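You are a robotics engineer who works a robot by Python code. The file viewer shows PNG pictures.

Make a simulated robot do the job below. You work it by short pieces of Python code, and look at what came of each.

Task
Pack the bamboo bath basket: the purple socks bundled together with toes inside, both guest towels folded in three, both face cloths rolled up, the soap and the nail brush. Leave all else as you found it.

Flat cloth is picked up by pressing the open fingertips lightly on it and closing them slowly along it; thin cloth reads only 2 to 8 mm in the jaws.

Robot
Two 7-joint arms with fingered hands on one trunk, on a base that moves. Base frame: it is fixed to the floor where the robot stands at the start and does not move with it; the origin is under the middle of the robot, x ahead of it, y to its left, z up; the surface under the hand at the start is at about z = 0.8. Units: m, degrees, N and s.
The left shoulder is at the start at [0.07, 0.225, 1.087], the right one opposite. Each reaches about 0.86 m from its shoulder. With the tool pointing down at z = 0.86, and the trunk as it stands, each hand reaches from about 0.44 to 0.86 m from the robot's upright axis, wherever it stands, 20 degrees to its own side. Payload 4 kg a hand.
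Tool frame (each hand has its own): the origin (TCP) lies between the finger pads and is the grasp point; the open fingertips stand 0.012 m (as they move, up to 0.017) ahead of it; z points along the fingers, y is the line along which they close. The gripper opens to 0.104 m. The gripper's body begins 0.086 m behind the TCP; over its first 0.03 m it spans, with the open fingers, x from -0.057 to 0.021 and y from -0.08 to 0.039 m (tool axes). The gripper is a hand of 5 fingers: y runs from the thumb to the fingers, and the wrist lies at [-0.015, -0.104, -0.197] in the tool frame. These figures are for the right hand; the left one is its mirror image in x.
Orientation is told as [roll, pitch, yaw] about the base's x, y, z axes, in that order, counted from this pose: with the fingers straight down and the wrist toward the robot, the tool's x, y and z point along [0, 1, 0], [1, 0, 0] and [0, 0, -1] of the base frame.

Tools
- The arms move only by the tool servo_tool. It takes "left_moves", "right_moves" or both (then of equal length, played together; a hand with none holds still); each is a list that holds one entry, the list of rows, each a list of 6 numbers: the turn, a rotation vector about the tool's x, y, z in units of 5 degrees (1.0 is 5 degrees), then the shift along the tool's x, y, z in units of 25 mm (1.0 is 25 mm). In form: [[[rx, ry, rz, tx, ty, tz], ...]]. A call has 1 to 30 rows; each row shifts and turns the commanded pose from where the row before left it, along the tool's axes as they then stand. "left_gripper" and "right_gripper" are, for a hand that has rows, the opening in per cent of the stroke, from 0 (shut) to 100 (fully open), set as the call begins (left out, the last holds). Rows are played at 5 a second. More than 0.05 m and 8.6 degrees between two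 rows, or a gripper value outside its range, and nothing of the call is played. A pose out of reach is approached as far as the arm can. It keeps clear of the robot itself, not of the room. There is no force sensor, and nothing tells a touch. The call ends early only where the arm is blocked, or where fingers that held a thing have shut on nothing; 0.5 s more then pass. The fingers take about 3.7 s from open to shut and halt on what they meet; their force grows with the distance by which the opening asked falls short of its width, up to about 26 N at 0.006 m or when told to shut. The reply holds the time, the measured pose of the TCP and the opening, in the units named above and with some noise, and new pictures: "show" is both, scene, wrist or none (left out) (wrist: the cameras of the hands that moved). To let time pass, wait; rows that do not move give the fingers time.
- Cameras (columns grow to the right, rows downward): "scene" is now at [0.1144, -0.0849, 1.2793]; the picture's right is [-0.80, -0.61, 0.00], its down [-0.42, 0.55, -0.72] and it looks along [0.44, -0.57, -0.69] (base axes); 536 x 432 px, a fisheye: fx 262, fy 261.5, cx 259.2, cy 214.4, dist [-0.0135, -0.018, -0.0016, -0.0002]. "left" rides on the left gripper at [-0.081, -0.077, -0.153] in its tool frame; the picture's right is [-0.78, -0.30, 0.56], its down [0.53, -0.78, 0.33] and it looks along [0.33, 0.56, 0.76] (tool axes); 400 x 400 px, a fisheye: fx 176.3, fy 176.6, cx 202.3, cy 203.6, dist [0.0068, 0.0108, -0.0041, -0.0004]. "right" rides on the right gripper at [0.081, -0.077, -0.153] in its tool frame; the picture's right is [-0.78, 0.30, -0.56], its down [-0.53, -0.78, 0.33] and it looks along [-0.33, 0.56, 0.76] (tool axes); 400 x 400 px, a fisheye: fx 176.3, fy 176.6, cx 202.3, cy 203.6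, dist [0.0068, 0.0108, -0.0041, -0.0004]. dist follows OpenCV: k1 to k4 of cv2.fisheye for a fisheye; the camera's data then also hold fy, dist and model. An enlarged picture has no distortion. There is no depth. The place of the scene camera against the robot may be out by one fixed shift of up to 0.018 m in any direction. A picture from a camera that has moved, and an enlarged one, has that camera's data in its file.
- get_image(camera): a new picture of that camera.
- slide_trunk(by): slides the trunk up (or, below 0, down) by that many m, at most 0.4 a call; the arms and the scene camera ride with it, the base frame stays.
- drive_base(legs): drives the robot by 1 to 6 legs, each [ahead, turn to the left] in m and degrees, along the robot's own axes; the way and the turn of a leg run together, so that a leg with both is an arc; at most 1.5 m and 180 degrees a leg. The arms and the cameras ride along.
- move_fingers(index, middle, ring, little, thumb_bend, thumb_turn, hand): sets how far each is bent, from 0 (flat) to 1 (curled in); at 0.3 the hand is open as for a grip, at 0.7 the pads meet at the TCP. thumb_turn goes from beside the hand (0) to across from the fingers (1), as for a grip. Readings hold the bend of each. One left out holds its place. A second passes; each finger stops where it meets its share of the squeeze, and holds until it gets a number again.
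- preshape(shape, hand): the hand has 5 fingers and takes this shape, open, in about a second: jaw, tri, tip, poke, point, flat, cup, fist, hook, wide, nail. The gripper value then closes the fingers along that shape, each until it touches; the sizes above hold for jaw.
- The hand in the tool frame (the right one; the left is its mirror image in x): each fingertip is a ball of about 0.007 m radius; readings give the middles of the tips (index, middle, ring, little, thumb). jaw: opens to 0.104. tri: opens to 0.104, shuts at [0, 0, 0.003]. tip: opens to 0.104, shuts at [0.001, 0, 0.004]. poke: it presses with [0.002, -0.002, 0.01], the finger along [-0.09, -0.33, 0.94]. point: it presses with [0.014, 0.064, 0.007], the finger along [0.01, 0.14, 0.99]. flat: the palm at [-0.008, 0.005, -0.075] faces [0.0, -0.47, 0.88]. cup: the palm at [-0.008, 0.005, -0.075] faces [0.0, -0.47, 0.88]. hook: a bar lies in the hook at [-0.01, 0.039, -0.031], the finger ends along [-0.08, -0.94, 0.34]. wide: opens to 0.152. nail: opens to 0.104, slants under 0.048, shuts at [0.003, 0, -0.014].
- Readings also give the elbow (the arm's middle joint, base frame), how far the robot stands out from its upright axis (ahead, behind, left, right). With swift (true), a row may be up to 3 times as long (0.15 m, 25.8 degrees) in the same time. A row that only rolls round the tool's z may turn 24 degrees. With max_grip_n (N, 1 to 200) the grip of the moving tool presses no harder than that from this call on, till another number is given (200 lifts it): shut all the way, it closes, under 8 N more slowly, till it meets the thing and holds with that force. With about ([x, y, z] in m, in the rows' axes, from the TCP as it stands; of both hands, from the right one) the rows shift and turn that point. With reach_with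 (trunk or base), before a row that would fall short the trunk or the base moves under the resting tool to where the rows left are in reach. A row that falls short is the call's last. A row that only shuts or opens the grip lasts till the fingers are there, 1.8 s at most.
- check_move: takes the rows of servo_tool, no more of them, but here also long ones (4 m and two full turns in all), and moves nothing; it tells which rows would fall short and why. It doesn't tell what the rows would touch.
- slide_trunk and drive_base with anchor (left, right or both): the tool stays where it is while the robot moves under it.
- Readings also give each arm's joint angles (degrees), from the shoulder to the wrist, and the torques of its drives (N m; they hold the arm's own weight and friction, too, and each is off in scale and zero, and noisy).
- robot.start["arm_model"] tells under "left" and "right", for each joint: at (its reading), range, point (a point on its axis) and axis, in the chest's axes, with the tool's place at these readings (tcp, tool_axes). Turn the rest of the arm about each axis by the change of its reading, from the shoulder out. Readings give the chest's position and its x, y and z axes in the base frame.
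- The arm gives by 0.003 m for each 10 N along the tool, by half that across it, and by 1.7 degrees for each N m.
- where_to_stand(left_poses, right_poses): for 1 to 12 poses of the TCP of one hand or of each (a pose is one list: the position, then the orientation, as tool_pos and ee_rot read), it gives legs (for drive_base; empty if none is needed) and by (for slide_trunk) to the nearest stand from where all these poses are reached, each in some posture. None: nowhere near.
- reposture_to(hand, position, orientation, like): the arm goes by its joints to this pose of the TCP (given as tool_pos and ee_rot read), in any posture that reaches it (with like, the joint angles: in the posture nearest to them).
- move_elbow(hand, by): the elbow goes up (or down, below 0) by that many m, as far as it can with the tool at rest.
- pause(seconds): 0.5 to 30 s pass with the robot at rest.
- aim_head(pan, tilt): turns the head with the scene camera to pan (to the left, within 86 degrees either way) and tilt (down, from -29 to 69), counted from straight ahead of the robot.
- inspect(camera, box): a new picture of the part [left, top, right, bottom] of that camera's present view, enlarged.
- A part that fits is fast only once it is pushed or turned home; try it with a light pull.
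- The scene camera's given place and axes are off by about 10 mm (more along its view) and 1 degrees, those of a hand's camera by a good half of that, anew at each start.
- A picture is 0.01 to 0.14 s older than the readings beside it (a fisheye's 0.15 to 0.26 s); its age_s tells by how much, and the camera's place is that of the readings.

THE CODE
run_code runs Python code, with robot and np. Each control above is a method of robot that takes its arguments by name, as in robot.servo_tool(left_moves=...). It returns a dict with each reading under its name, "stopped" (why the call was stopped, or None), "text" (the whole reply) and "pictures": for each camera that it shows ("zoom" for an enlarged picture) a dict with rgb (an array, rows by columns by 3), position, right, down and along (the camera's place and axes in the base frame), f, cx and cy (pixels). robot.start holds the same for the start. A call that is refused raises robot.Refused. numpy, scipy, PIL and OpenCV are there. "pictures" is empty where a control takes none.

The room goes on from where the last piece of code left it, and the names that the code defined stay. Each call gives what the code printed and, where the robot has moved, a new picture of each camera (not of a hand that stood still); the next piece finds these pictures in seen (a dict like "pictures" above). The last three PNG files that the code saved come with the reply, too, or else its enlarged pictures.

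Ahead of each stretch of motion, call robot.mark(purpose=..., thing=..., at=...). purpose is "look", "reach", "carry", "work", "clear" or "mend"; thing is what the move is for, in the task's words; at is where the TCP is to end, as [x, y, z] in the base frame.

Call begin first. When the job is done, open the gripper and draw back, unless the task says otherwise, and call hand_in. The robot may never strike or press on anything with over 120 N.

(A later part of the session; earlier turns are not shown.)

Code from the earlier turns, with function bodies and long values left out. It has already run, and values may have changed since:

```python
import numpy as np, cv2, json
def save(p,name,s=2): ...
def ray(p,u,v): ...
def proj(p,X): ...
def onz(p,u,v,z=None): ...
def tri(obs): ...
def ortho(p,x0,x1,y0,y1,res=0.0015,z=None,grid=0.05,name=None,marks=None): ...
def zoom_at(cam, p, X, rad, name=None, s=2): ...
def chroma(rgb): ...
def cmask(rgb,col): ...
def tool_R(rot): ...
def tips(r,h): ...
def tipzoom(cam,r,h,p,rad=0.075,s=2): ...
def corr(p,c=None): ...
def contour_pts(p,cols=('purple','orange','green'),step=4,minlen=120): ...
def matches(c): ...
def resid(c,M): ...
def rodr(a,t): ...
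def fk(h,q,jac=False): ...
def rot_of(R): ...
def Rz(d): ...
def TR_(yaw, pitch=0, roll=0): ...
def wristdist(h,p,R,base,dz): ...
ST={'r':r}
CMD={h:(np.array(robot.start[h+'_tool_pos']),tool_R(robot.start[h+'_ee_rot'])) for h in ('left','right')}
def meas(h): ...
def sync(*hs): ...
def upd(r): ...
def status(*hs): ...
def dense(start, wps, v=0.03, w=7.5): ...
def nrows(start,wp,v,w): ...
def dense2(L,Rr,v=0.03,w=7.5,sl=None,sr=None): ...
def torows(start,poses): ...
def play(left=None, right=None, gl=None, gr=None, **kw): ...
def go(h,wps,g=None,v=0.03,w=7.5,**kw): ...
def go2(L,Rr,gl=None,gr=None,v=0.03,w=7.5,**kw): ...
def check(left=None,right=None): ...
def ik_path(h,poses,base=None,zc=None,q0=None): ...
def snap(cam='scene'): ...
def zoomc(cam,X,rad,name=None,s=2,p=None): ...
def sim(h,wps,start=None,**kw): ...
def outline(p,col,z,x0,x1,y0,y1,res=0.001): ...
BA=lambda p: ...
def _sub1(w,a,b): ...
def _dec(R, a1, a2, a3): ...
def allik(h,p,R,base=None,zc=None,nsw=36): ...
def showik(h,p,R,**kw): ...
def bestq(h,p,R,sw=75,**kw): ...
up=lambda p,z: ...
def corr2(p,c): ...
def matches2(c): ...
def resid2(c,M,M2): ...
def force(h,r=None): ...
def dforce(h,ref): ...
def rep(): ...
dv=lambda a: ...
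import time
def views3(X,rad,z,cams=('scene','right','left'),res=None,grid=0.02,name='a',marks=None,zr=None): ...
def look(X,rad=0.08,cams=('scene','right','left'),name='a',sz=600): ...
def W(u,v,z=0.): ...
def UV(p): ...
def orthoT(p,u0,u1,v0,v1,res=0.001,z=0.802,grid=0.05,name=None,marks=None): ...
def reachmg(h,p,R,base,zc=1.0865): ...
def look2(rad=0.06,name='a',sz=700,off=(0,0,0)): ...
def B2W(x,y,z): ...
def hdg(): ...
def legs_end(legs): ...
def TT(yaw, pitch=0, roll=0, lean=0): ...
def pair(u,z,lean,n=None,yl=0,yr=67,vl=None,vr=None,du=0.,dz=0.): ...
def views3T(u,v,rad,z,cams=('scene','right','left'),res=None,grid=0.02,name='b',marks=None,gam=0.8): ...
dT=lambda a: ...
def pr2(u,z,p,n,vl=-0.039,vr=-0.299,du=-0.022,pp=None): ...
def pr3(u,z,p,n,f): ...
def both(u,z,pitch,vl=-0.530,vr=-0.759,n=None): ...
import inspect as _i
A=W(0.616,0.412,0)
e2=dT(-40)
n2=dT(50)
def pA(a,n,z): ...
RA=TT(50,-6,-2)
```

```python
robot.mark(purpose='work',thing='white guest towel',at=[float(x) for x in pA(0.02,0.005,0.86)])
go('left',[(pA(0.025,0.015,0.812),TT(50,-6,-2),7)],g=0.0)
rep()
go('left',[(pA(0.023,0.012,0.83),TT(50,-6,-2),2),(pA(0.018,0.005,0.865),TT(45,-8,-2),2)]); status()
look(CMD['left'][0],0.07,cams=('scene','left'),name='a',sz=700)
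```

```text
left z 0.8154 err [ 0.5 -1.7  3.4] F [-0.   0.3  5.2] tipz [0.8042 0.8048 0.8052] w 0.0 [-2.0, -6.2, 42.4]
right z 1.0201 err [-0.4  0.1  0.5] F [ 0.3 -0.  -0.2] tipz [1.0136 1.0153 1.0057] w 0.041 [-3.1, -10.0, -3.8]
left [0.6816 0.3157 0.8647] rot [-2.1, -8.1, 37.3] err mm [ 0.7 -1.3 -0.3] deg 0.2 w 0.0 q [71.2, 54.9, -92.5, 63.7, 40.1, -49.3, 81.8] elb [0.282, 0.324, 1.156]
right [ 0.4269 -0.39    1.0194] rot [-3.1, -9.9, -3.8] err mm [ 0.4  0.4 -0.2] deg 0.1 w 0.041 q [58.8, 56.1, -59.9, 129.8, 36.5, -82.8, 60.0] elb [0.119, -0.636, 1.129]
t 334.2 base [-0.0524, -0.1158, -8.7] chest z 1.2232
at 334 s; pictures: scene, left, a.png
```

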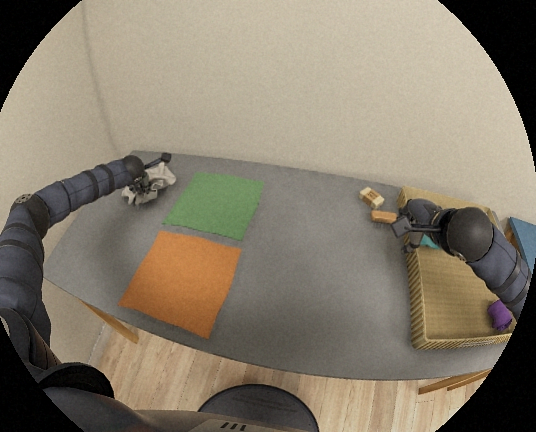

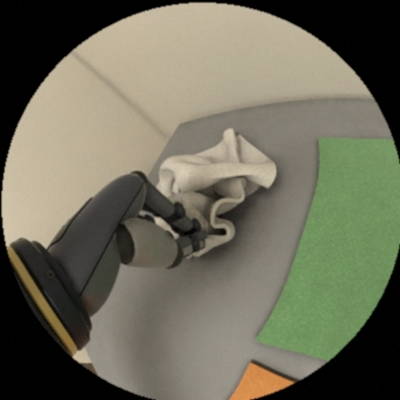

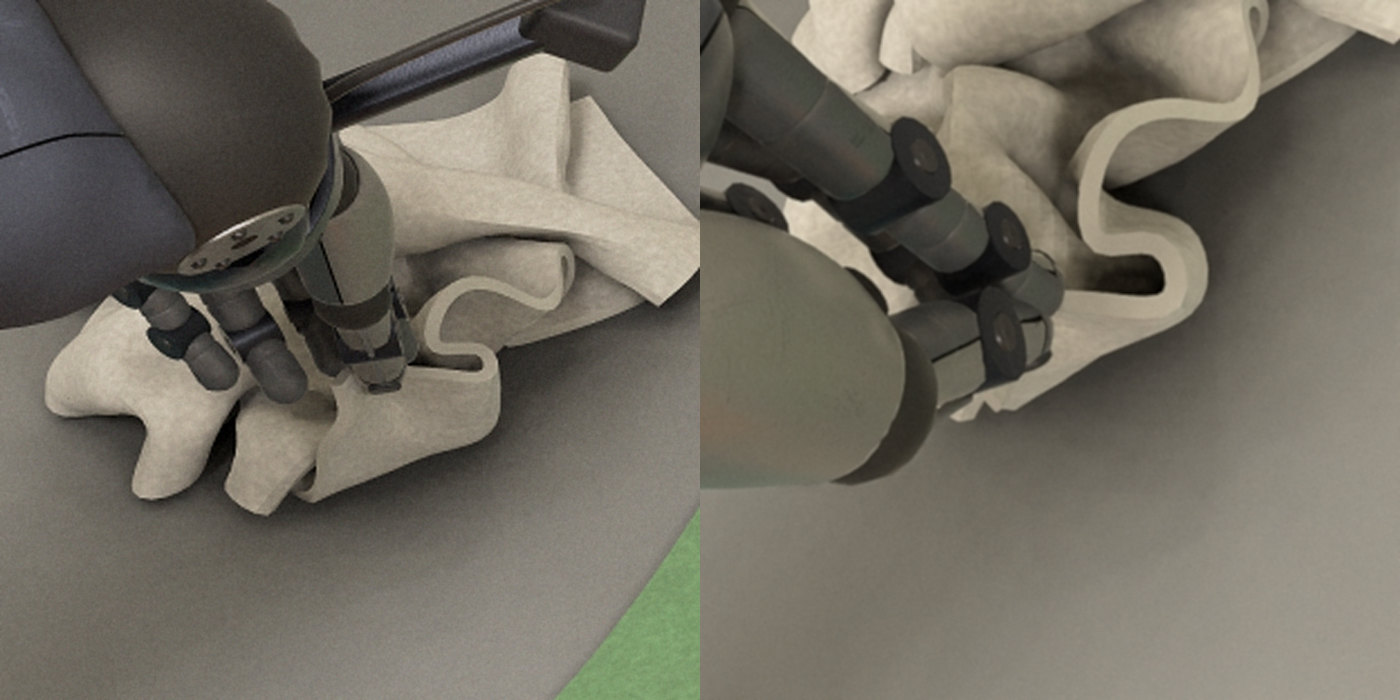

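```python
status()
L=[(W(0.58,0.45,0.96),TT(42,-14,-2)),(W(0.53,0.47,1.08),TT(38,-22,-2)),(W(0.53,0.47,1.18),TT(35,-30,-2))]
check(L,None)
```

```text
left [0.6816 0.3157 0.8647] rot [-2.1, -8.1, 37.3] err mm [ 0.7 -1.3 -0.3] deg 0.2 w 0.0 q [71.2, 54.9, -92.5, 63.7, 40.1, -49.3, 81.8] elb [0.282, 0.324, 1.156]
right [ 0.4269 -0.39    1.0194] rot [-3.1, -9.9, -3.8] err mm [ 0.4  0.4 -0.2] deg 0.1 w 0.041 q [58.8, 56.1, -59.9, 129.8, 36.5, -82.8, 60.0] elb [0.119, -0.636, 1.129]
t 334.2 base [-0.0524, -0.1158, -8.7] chest z 1.2232
every row is in reach
left fingertips at the last pose, as now bent (base frame): [[0.594, 0.391, 1.178], [0.59, 0.408, 1.18], [0.574, 0.42, 1.178], [0.564, 0.432, 1.189], [0.586, 0.394, 1.175]]
at 334 s; pictures: scene
```

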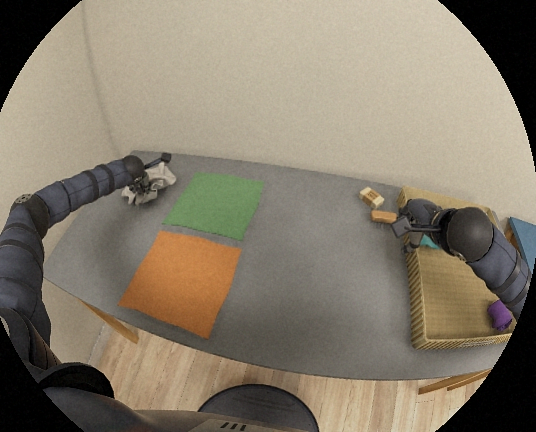

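```python
robot.mark(purpose='carry',thing='white guest towel',at=[float(x) for x in W(0.53,0.47,1.38)])
go('left',L,v=0.022); status()
look(W(0.62,0.47,0.95),0.3,cams=('scene','left'),name='a',sz=700)
```

```text
left [0.5871 0.3952 1.18  ] rot [-2.1, -29.7, 27.4] err mm [-0.4 -0.6  0. ] deg 0.3 w 0.0 q [86.1, 89.6, -72.7, 102.2, 40.9, -58.6, 58.5] elb [0.121, 0.42, 1.228]
right [ 0.4268 -0.3899  1.0198] rot [-3.1, -9.9, -3.8] err mm [0.3 0.5 0.2] deg 0.1 w 0.041 q [58.8, 56.1, -59.9, 129.8, 36.5, -82.8, 60.0] elb [0.119, -0.636, 1.129]
t 338.1 base [-0.0524, -0.1158, -8.7] chest z 1.2233
at 340 s; pictures: scene, left, a.png
```

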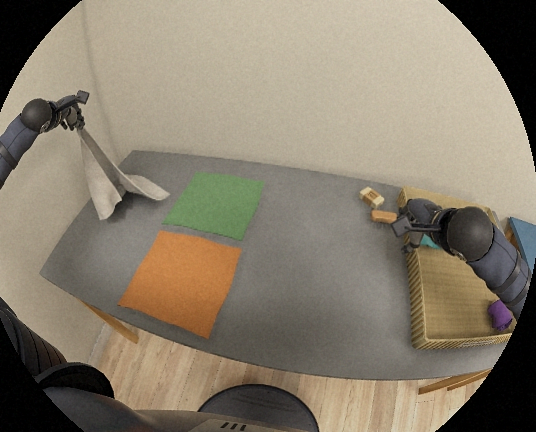

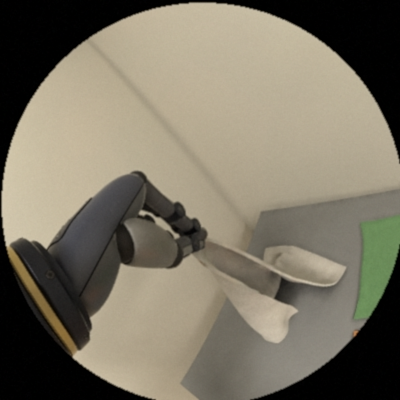

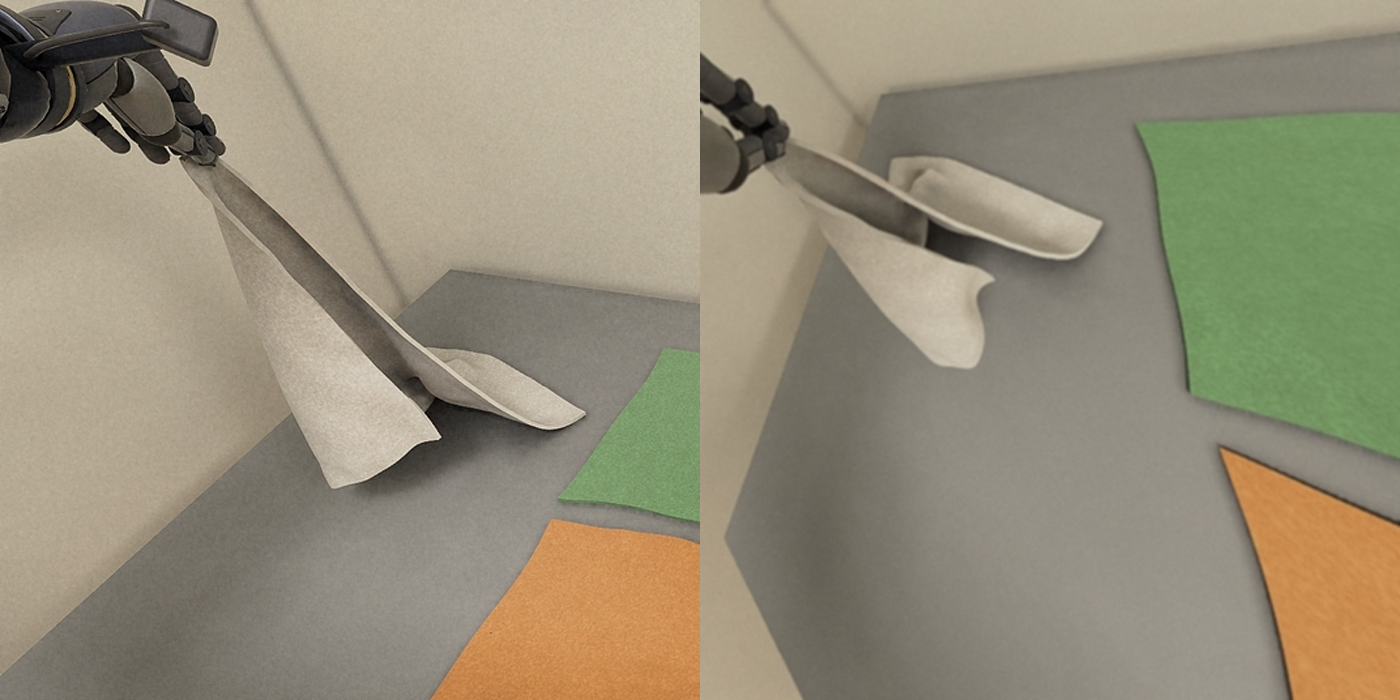

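```python
r=robot.slide_trunk(by=0.2); upd(r); sync()
L=[(W(0.56,0.30,1.39),TT(30,-30,-2)),(W(0.56,0.03,1.385),TT(20,-30,-2))]
robot.mark(purpose='carry',thing='white guest towel',at=[float(x) for x in L[-1][0]])
check(L,None)
go('left',L,v=0.022); status()
```

```text
every row is in reach
left fingertips at the last pose, as now bent (base frame): [[0.563, -0.05, 1.382], [0.564, -0.032, 1.384], [0.552, -0.017, 1.383], [0.545, -0.003, 1.394], [0.556, -0.045, 1.38]]
left [ 0.5581 -0.0444  1.3843] rot [-1.9, -30.5, 12.3] err mm [-0.9 -0.1 -0.7] deg 0.5 w 0.0 q [94.6, 37.9, -80.4, 118.2, 30.3, -103.2, 87.2] elb [0.347, 0.242, 1.449]
right [ 0.4268 -0.3901  1.2198] rot [-3.1, -9.9, -3.8] err mm [-0.1  0.1  0.9] deg 0.1 w 0.041 q [59.4, 56.3, -60.6, 129.8, 36.6, -82.5, 60.4] elb [0.119, -0.636, 1.331]
t 351.3 base [-0.0524, -0.1158, -8.7] chest z 1.4234
at 352 s; pictures: scene, right, left
```

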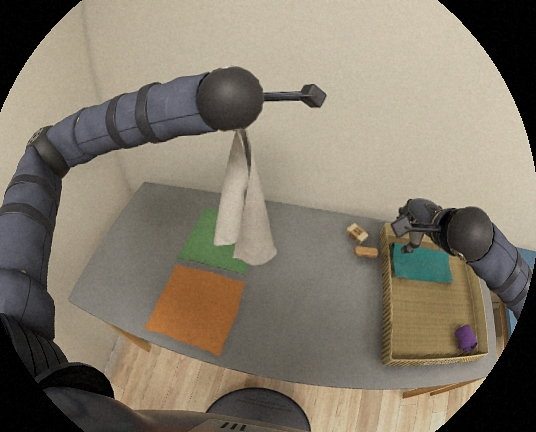

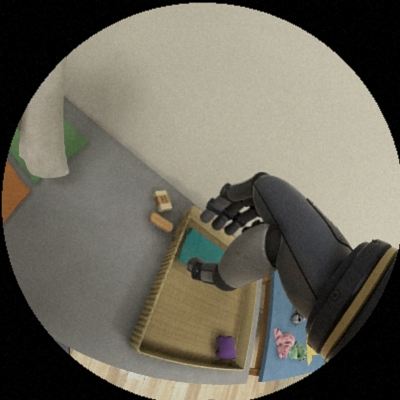

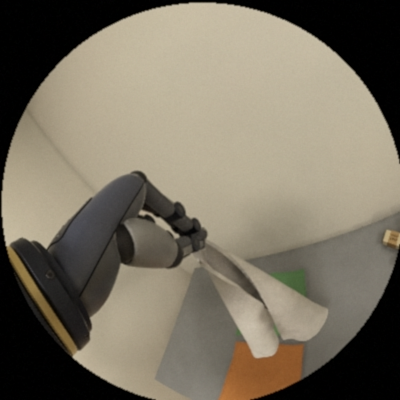

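```python
look(W(0.55,0.02,1.10),0.27,cams=('scene','right','left'),name='a',sz=700)
zoomc('scene',W(0.55,0.02,1.10),0.27,'z1')
```

```text
at 359 s; pictures: z1.png
```

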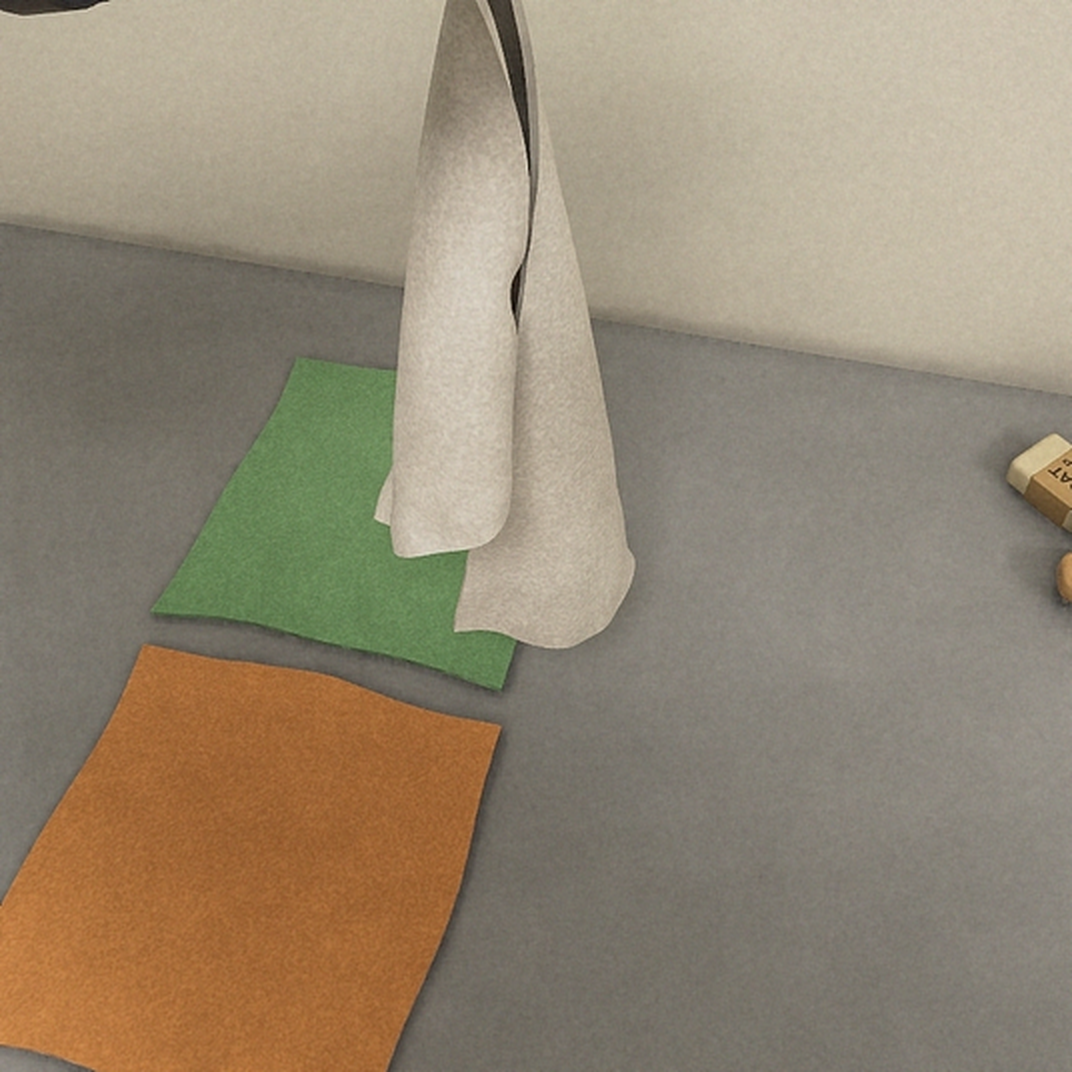

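```python
zl=zoomc('left',W(0.55,0.02,1.10),0.17,'z2')
zr=zoomc('right',W(0.55,0.02,1.05),0.22,'z3')
```

```text
at 361 s; pictures: z2.png, z3.png
```

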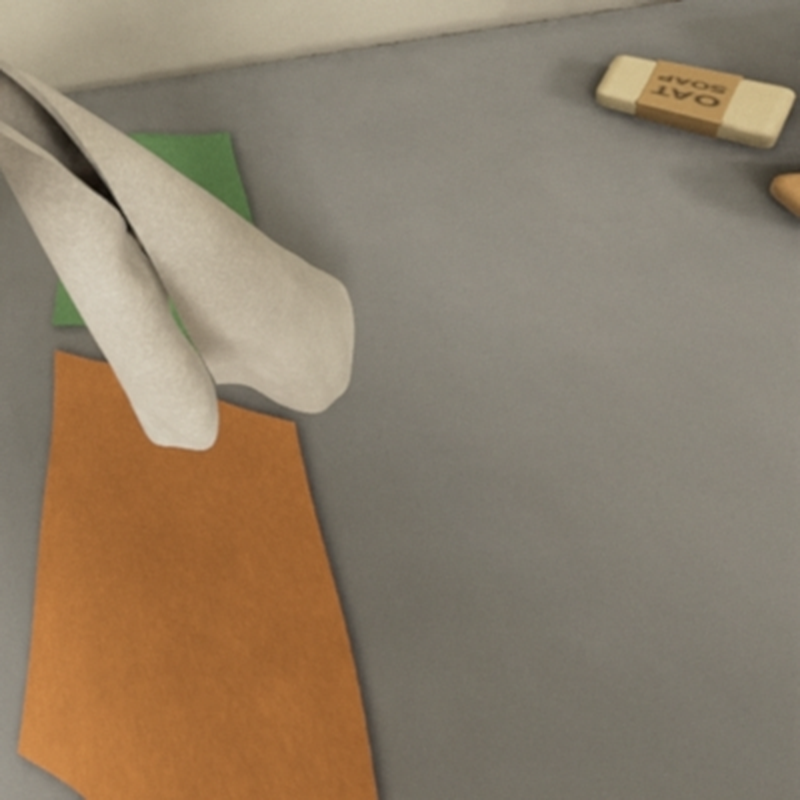

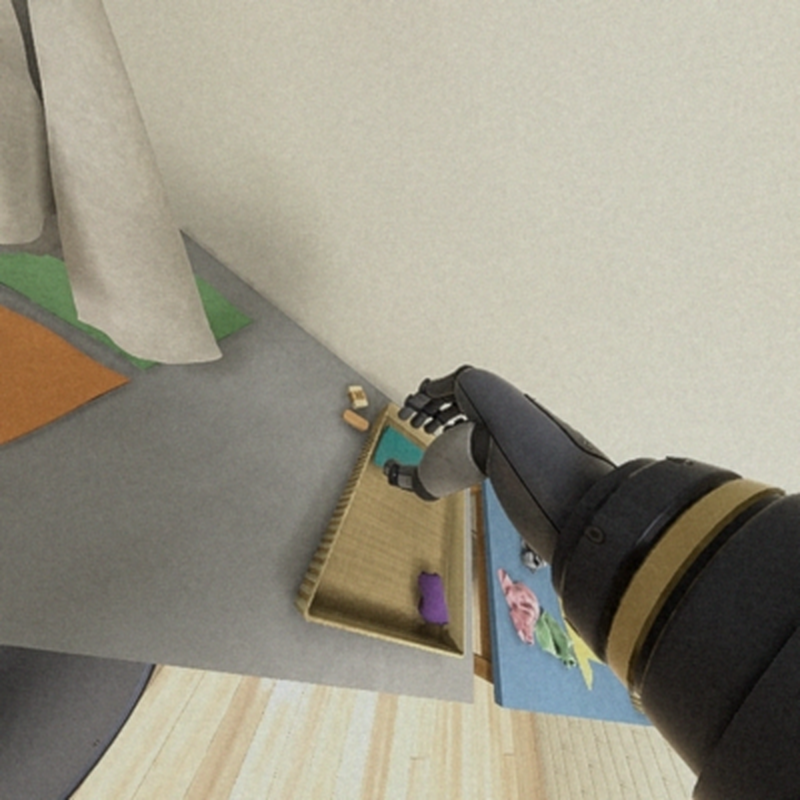

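```python
r=robot.inspect(camera='scene',box=[200,150,290,270]); save(r['pictures']['zoom'],'z1')
r=robot.inspect(camera='left',box=[195,235,335,375]); save(r['pictures']['zoom'],'z2')
r=robot.inspect(camera='right',box=[5,60,115,190]); save(r['pictures']['zoom'],'z3')
```

```text
at 361 s; pictures: z1.png, z2.png, z3.png
```

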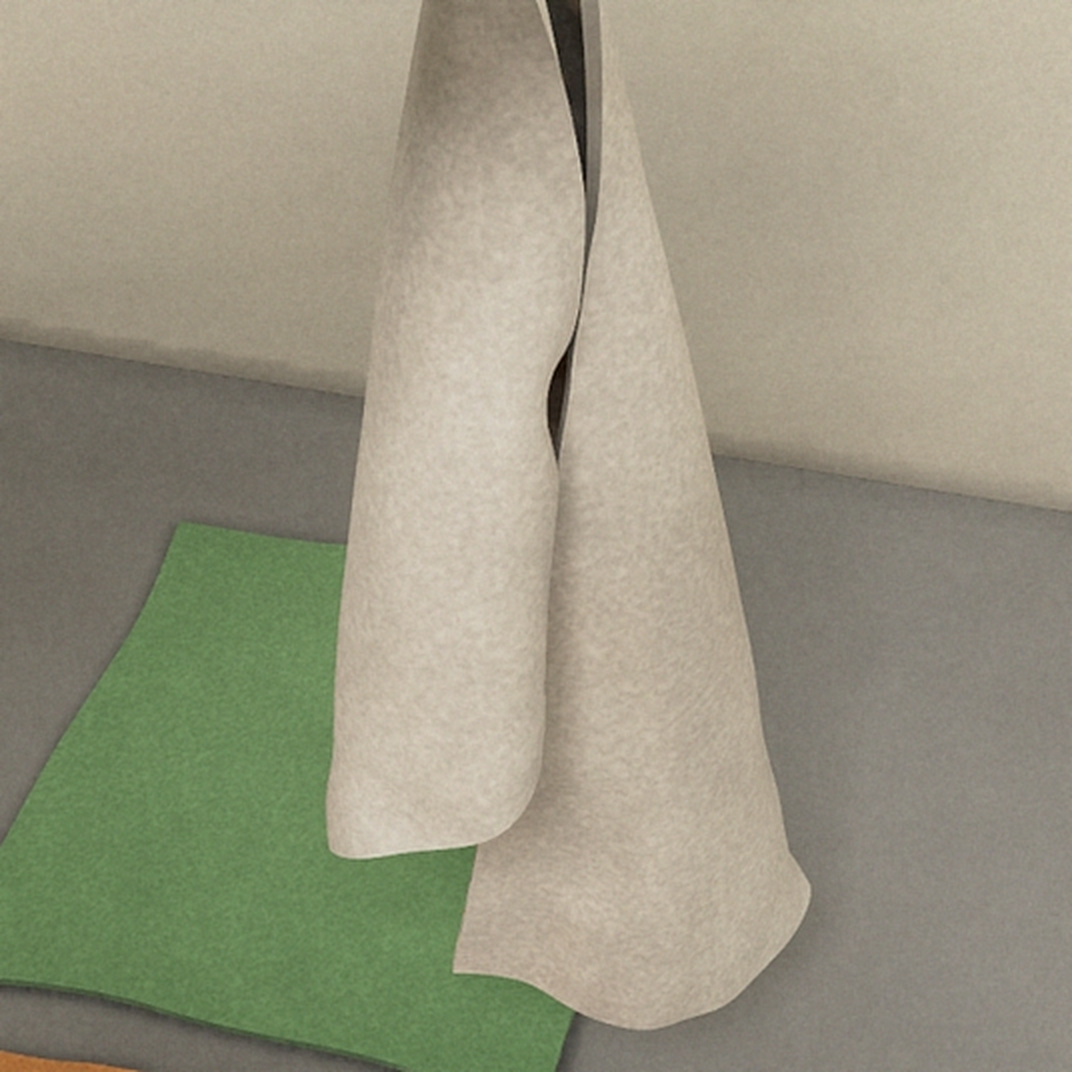

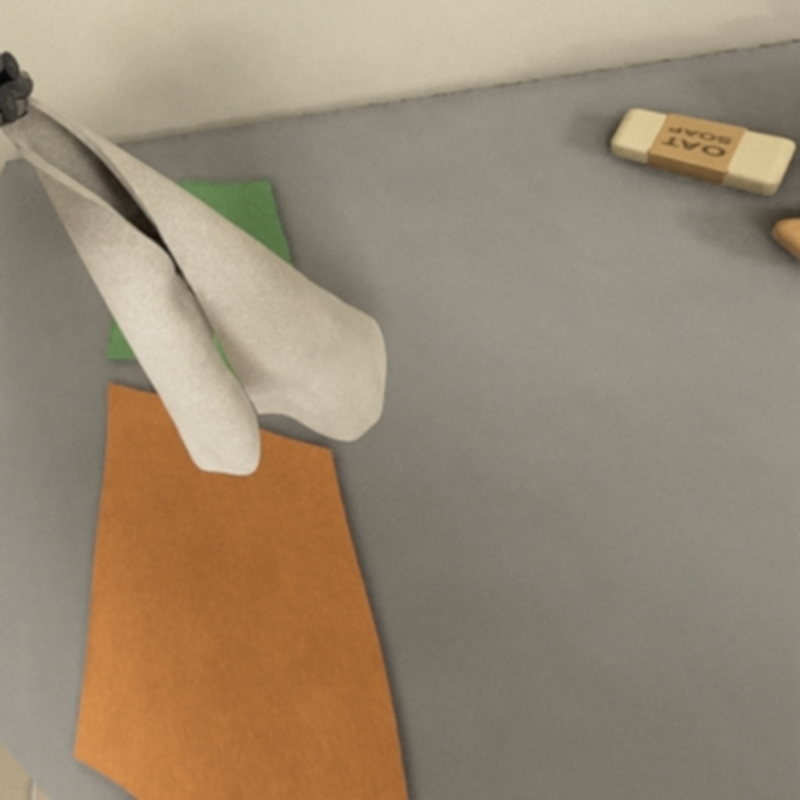

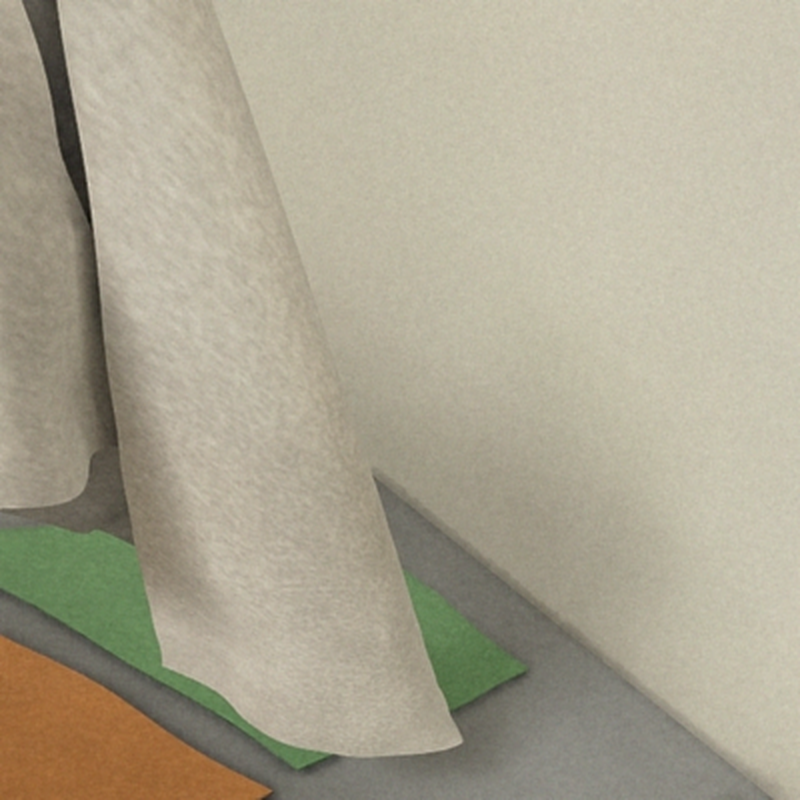

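```python
def RH(az,el=0,tw=0,hand='right'):
    # z horizontal at table azimuth az, tipped down by el; index side up
    z=dT(az)*np.cos(np.radians(el))+np.array([0,0,-np.sin(np.radians(el))])
    upv=np.array([0,0,1.0]); x=upv-z*(upv@z); x/=np.linalg.norm(x)
    if hand=='left': x=-x
    y=np.cross(z,x)
    from scipy.spatial.transform import Rotation as Ro
    return np.column_stack([x,y,z])@Ro.from_euler('z',tw,degrees=True).as_matrix()
base=tuple(ST['r']['robot x, y, heading'])
for zc in (1.423,1.3):
  for az in (110,90,70,45):
    for el in (0,20):
        print(zc,az,el,reachmg('right',W(0.50,-0.10,0.93),RH(az,el),base,zc))
```

```text
1.423 110 0 None
1.423 110 20 (45, [33, 9, -48, 36, 131, -49, -40], 32)
1.423 90 0 (105, [41, 8, -112, 30, -119, -57, -78], 31)
1.423 90 20 (90, [44, 22, -98, 60, -121, -25, -103], 43)
1.423 70 0 (75, [31, 13, -91, 48, -106, -49, -109], 36)
1.423 70 20 (105, [52, 17, -122, 70, -56, -49, -142], 24)
1.423 45 0 (60, [27, 6, -92, 49, -76, -65, -134], 28)
1.423 45 20 (90, [47, 9, -119, 71, -33, -73, -154], 17)
1.3 110 0 (30, [26, 11, -31, 55, 123, -57, -19], 33)
1.3 110 20 (45, [30, 21, -45, 72, 109, -42, -5], 44)
1.3 90 0 (90, [48, 29, -97, 74, -116, -35, -96], 47)
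1.3 90 20 (60, [31, 31, -63, 88, 73, -6, 46], 54)
1.3 70 0 (90, [49, 27, -106, 84, -72, -51, -135], 37)
1.3 70 20 (30, [10, 19, -43, 97, -8, -20, 108], 41)
1.3 45 0 (90, [53, 14, -118, 85, -44, -85, -146], 25)
1.3 45 20 (30, [15, 15, -60, 98, -48, -54, 153], 18)
at 361 s; pictures: none, as the robot has not moved
```

```python
L=[(W(0.66,-0.11,1.375),TT(20,-30,-2)),(W(0.67,-0.14,1.30),TT(22,-30,-2)),(W(0.61,-0.10,1.235),TT(26,-30,-2)),(W(0.51,-0.04,1.175),TT(32,-28,-2))]
print(np.round(RH(90,90-1e-6)-TT(0,0,0),2))
for az,el in ((85,30),(75,30),(95,30)):
    Rr=[(W(0.46,-0.38,1.16),RH(az,75)),(W(0.45,-0.39,1.10),RH(az,60)),(W(0.45,-0.37,1.05),RH(az,45)),(W(0.45,-0.33,1.01),RH(az,el))]
    check(L,Rr)
    check(None,Rr+[(W(0.48,-0.09,0.925),RH(az,15))])
```

```text
[[ 0.  0.  0.]
 [ 0. -0.  0.]
 [ 0.  0.  0.]]
every row is in reach
left fingertips at the last pose, as now bent (base frame): [[0.506, -0.11, 1.171], [0.503, -0.093, 1.173], [0.488, -0.081, 1.173], [0.479, -0.068, 1.184], [0.499, -0.107, 1.169]]
right fingertips at the last pose, as now bent (base frame): [[0.43, -0.387, 1.013], [0.428, -0.395, 0.999], [0.427, -0.406, 0.987], [0.425, -0.425, 0.979], [0.376, -0.378, 1.009]]
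every row is in reach
right fingertips at the last pose, as now bent (base frame): [[0.492, -0.154, 0.93], [0.491, -0.158, 0.914], [0.49, -0.166, 0.899], [0.489, -0.182, 0.887], [0.438, -0.144, 0.925]]
every row is in reach
left fingertips at the last pose, as now bent (base frame): [[0.506, -0.11, 1.171], [0.503, -0.093, 1.173], [0.488, -0.081, 1.173], [0.479, -0.068, 1.184], [0.499, -0.107, 1.169]]
right fingertips at the last pose, as now bent (base frame): [[0.43, -0.392, 1.013], [0.426, -0.399, 0.999], [0.423, -0.41, 0.987], [0.418, -0.428, 0.979], [0.377, -0.374, 1.009]]
every row is in reach
right fingertips at the last pose, as now bent (base frame): [[0.491, -0.159, 0.93], [0.489, -0.163, 0.914], [0.487, -0.17, 0.899], [0.483, -0.186, 0.887], [0.439, -0.14, 0.925]]
every row is in reach
left fingertips at the last pose, as now bent (base frame): [[0.506, -0.11, 1.171], [0.503, -0.093, 1.173], [0.488, -0.081, 1.173], [0.479, -0.068, 1.184], [0.499, -0.107, 1.169]]
right fingertips at the last pose, as now bent (base frame): [[0.43, -0.382, 1.013], [0.429, -0.39, 0.999], [0.43, -0.402, 0.987], [0.431, -0.42, 0.979], [0.375, -0.383, 1.009]]
every row is in reach
right fingertips at the last pose, as now bent (base frame): [[0.491, -0.149, 0.93], [0.491, -0.153, 0.914], [0.492, -0.161, 0.899], [0.493, -0.177, 0.887], [0.436, -0.149, 0.925]]
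at 361 s; pictures: scene
```

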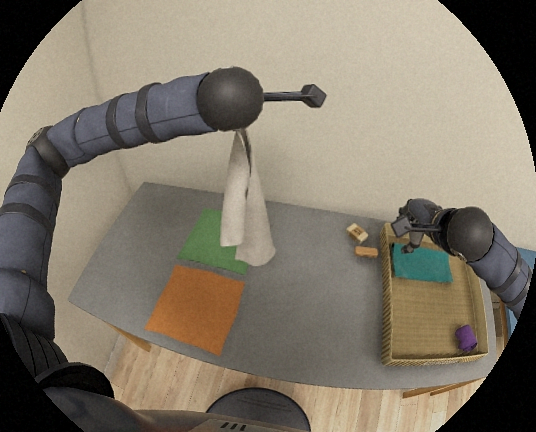

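```python
robot.mark(purpose='work',thing='white guest towel',at=[float(x) for x in L[-1][0]])
az=85
Rr=[(W(0.46,-0.38,1.16),RH(az,75)),(W(0.45,-0.39,1.10),RH(az,60)),(W(0.45,-0.37,1.05),RH(az,48)),(W(0.45,-0.33,1.01),RH(az,38))]
go2(L,Rr,gr=0.06,v=0.018); status()
zs=zoomc('scene',W(0.56,-0.08,0.97),0.25,'z1')
zr=zoomc('right',W(0.55,-0.08,0.97),0.2,'z2')
```

```text
left [ 0.5004 -0.1077  1.1743] rot [-1.8, -28.1, 24.3] err mm [ 0.2 -0.6 -0.7] deg 0.2 w 0.0 q [83.2, 17.7, -105.9, 110.8, 23.8, -115.0, 122.8] elb [0.377, 0.131, 1.379]
right [ 0.4028 -0.3867  1.0107] rot [52.0, -0.1, -12.6] err mm [ 0.4 -0.1  0.7] deg 0.1 w 0.0585 q [46.4, 64.6, -91.8, 98.6, 74.5, 7.3, 52.3] elb [0.056, -0.652, 1.312]
t 367.4 base [-0.0524, -0.1158, -8.7] chest z 1.4227
at 370 s; pictures: scene, right, left, z1.png, z2.png
```

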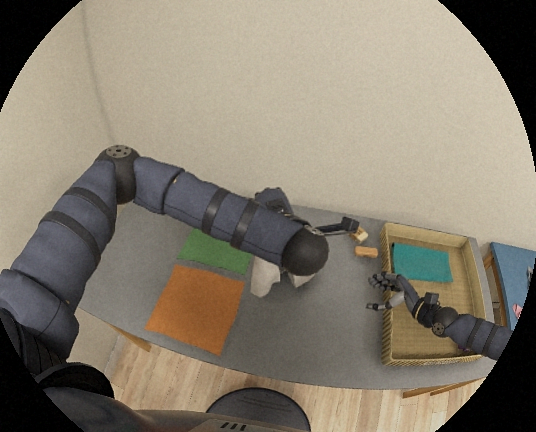

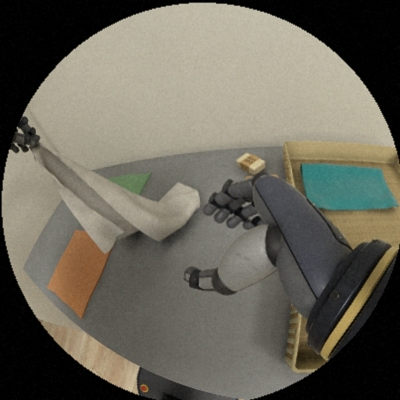

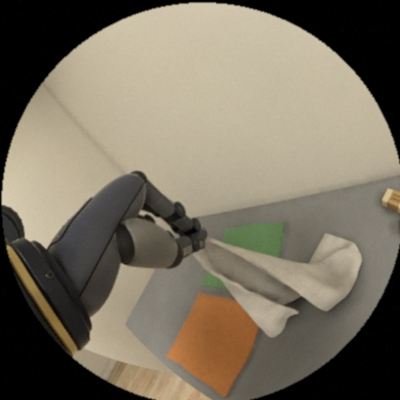

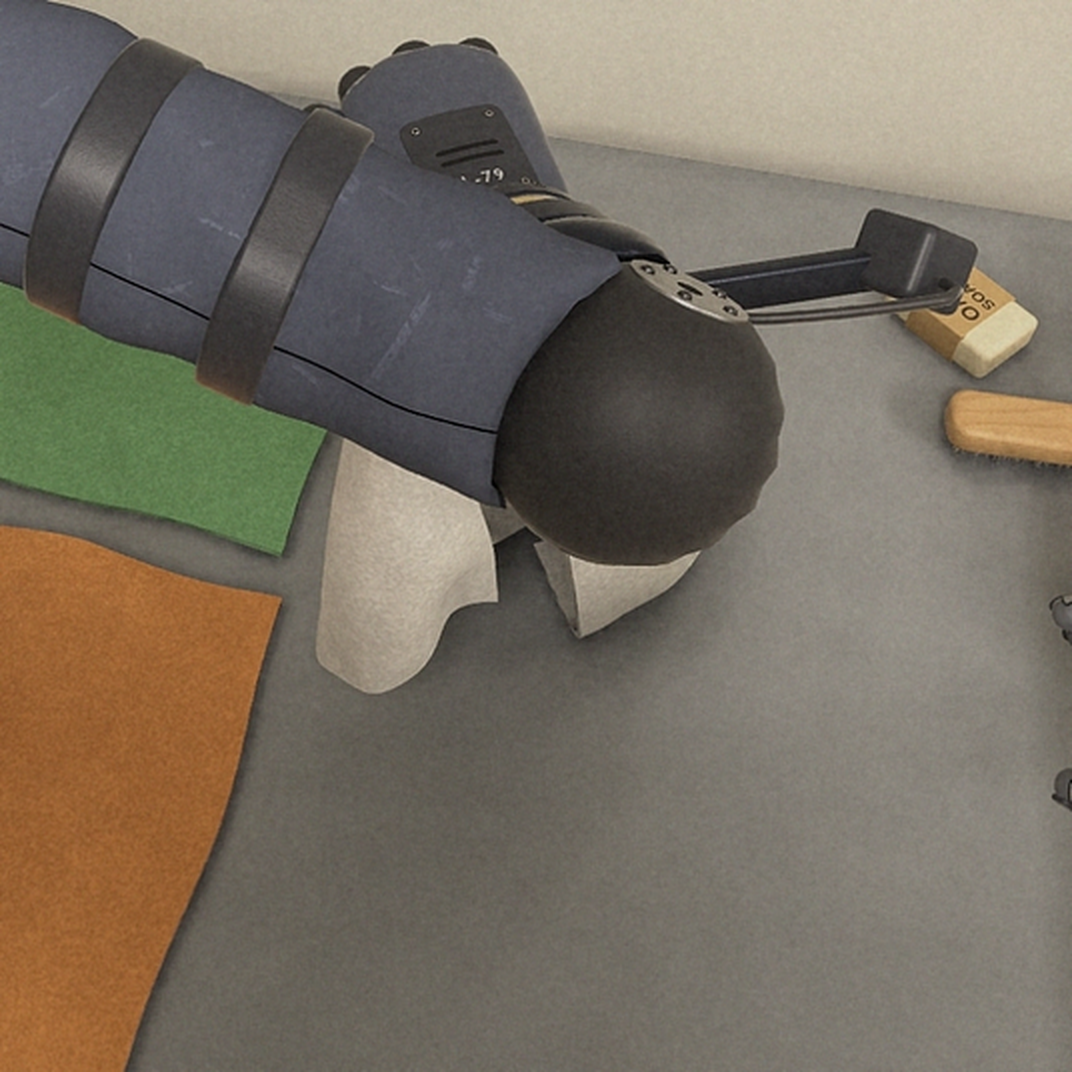

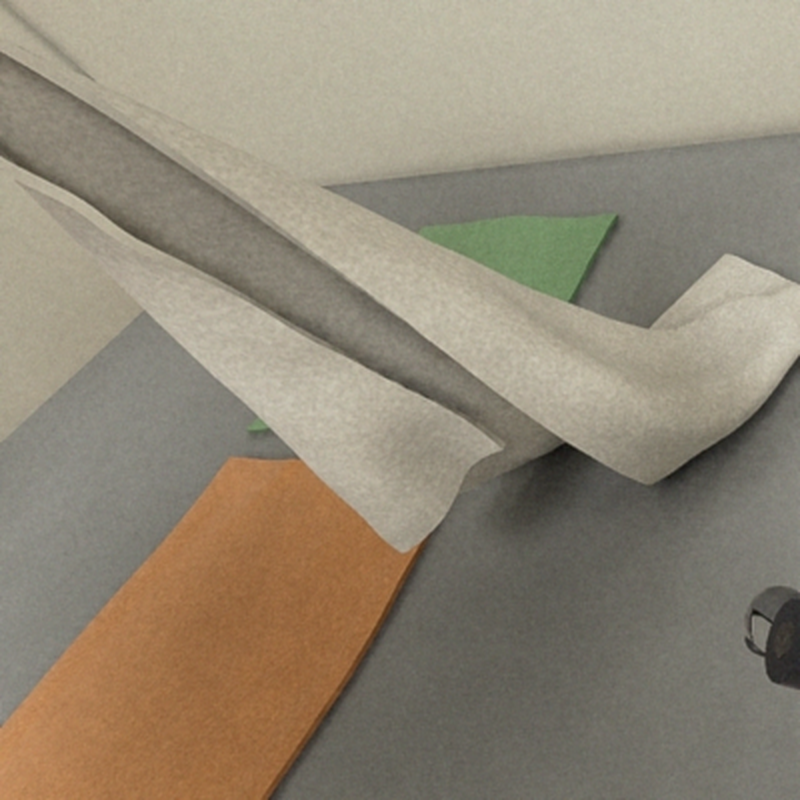

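```python
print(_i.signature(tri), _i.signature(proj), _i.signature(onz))
import dis
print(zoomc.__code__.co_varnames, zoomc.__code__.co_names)
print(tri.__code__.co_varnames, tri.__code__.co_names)
print(type(zs), zs.keys() if isinstance(zs,dict) else '')
zl=zoomc('left',W(0.50,-0.08,0.93),0.13,'z3')
```

```text
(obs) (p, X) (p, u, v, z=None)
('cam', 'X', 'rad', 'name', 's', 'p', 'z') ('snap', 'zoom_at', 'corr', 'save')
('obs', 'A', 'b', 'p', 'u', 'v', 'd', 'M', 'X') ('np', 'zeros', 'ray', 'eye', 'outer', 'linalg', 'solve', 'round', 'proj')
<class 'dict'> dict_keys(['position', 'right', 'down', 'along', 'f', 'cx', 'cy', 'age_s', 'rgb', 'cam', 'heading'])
at 371 s; pictures: z3.png
```

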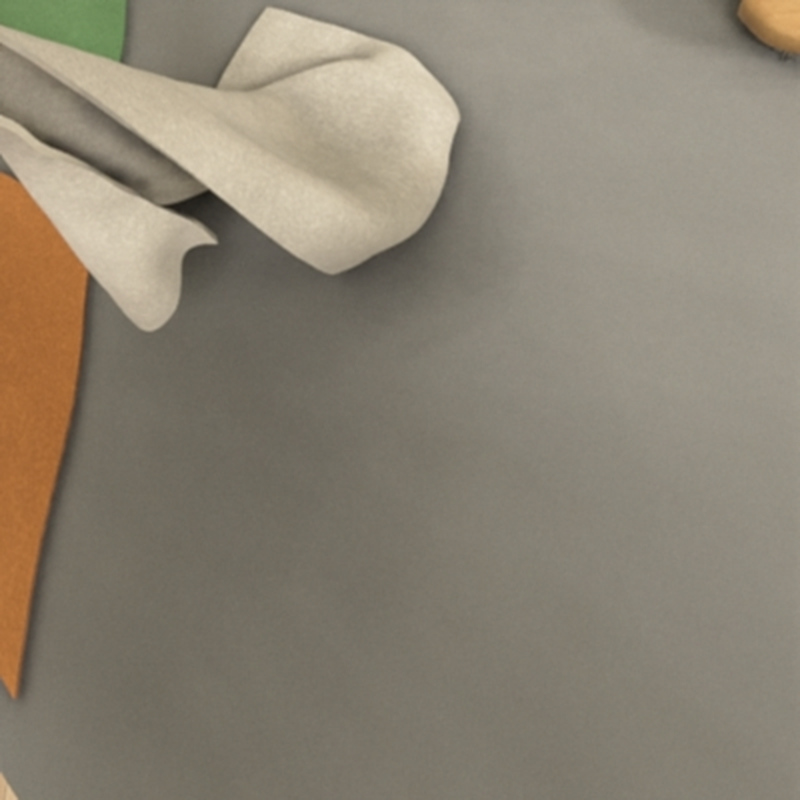

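```python
def T3(X): 
    X=np.array(X); uv=UV(X); return np.round([uv[0],uv[1],X[2]],4)
def px(u,v): return (u/2-0.25,v/2-0.25)
res=tri([(zs,*px(498,601)),(zr,*px(505,446)),(zl,*px(218,242))]); print(res)
B=res[0] if isinstance(res,tuple) else res
print(T3(B), np.linalg.norm(B-meas('left')[0]))
# bottom-edge notch and lobe tip
for nm,obs in (('notch',[(zs,*px(452,612)),(zr,*px(468,470)),(zl,*px(186,250))]),('lobe',[(zs,*px(375,693)),(zr,*px(405,552)),(zl,*px(150,331))]),('Dfold',[(zs,*px(580,636)),(zr,*px(650,485)),(zl,*px(332,274))])):
    r_=tri(obs); print(nm,T3(r_[0] if isinstance(r_,tuple) else r_), r_[1:] if isinstance(r_,tuple) else '')
# short edge: intersect right-camera rays with the scene-camera edge plane
def edge3d(pa,ptsa,pb,ptsb):
    out=[]
    ob=np.array(pb['position'])
    curve=[]
    for i in range(len(ptsb)-1):
        for t in np.linspace(0,1,30): curve.append((1-t)*np.array(ptsb[i])+t*np.array(ptsb[i+1]))
    for q in ptsa:
        best=None
        for c in curve:
            X,e=tri([(pa,*px(*q)),(pb,*px(*c))])
            ee=np.abs(np.array(e)).sum() if False else sum(np.linalg.norm(np.array(proj(p,X)).ravel()[:2]-np.array(px(*k))) for p,k in ((pa,q),(pb,c)))
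            if best is None or ee<best[0]: best=(ee,X)
        out.append(best)
    return out
for e,X in edge3d(zs,[(498,601),(496,560),(492,530),(480,512)],zr,[(505,446),(460,416),(415,393),(370,368),(300,328),(200,272)]): print(round(e,2),T3(X))
```

```text
(array([ 0.4961, -0.1496,  0.8853]), [array([-0.9, -5.3]), array([0.8, 1.6]), array([1.1, 3.3])])
[ 0.5115 -0.0827  0.8853] 0.29206956564919434
notch [ 0.4998 -0.061   0.8813] ([array([-0.4, -3.3]), array([ 2.3, -1.2]), array([-0.3,  4.1])],)
lobe [ 0.4513 -0.033   0.8665] ([array([ 1.8, -0.3]), array([ 1.9, -0.4]), array([-2.6,  0.3])],)
Dfold [ 0.5336 -0.1305  0.8086] ([array([-1.1,  1.8]), array([-0.5, -1.2]), array([ 1.5, -0.1])],)
6.5 [ 0.5085 -0.0845  0.8875]
0.1 [ 0.5106 -0.0806  0.9174]
0.11 [ 0.5058 -0.0772  0.9535]
0.15 [ 0.5059 -0.0705  0.9674]
at 371 s; pictures: none, as the robot has not moved
```

```python
for e,X in edge3d(zr,[(565,442),(520,412),(470,378),(400,325),(300,250)],zl,[(332,274),(270,232),(212,190),(170,160),(130,130),(60,78),(0,38)]): print(round(e,2),T3(X))
print()
for e,X in edge3d(zr,[(460,416),(415,393),(370,368),(300,328),(200,272)],zl,[(218,242),(200,222),(160,205),(110,180),(60,150),(0,115)]): print(round(e,2),T3(X))
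```

```text
3.49 [ 0.511  -0.1391  0.9038]
2.39 [ 0.5029 -0.1441  0.9453]
0.87 [ 0.4956 -0.1486  0.9828]
0.03 [ 0.5061 -0.1209  1.0059]
0.0 [ 0.5167 -0.0911  1.0423]

0.05 [ 0.5242 -0.0492  0.8988]
0.03 [ 0.5204 -0.0438  0.9284]
0.04 [ 0.5141 -0.0481  0.9612]
0.02 [ 0.5073 -0.0513  1.0025]
0.05 [ 0.507  -0.0347  1.0416]
at 371 s; pictures: none, as the robot has not moved
```

```python
robot.mark(purpose='reach',thing='white guest towel',at=[float(x) for x in W(0.47,-0.05,0.905)])
L=[(W(0.49,-0.02,1.170),TT(21,-28,-2)),(W(0.465,-0.005,1.163),TT(10,-28,-2))]
Rr=[(W(0.455,-0.25,0.96),RH(90,24)),(W(0.46,-0.17,0.925),RH(95,12))]
check(L,Rr)
go2(L,Rr,gr=0.045,v=0.018); status()
time.sleep(1.5) if 'time' in globals() else None
Xb=W(0.47,-0.06,0.92)
zs=zoomc('scene',Xb,0.12,'z1'); zr=zoomc('right',Xb,0.10,'z2'); zl=zoomc('left',Xb,0.11,'z3')
```

```text
every row is in reach
left fingertips at the last pose, as now bent (base frame): [[0.464, -0.072, 1.16], [0.468, -0.055, 1.162], [0.459, -0.039, 1.161], [0.455, -0.023, 1.172], [0.458, -0.067, 1.158]]
right fingertips at the last pose, as now bent (base frame): [[0.47, -0.226, 0.931], [0.471, -0.23, 0.914], [0.471, -0.237, 0.899], [0.473, -0.252, 0.887], [0.396, -0.225, 0.925]]
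left [ 0.4605 -0.0661  1.1622] rot [-1.7, -28.3, 2.4] err mm [ 0.2  0.4 -0.8] deg 0.4 w 0.0 q [87.6, 34.0, -118.2, 131.2, 8.8, -99.3, 119.2] elb [0.356, 0.223, 1.401]
right [ 0.434  -0.2282  0.9262] rot [78.2, -0.1, -2.7] err mm [0.5 1.1 1.2] deg 0.2 w 0.0456 q [45.8, 27.8, -111.7, 56.6, 54.9, 45.9, 91.4] elb [0.172, -0.515, 1.208]
t 374.0 base [-0.0524, -0.1158, -8.7] chest z 1.4226
at 377 s; pictures: scene, right, left, z1.png, z2.png, z3.png
```

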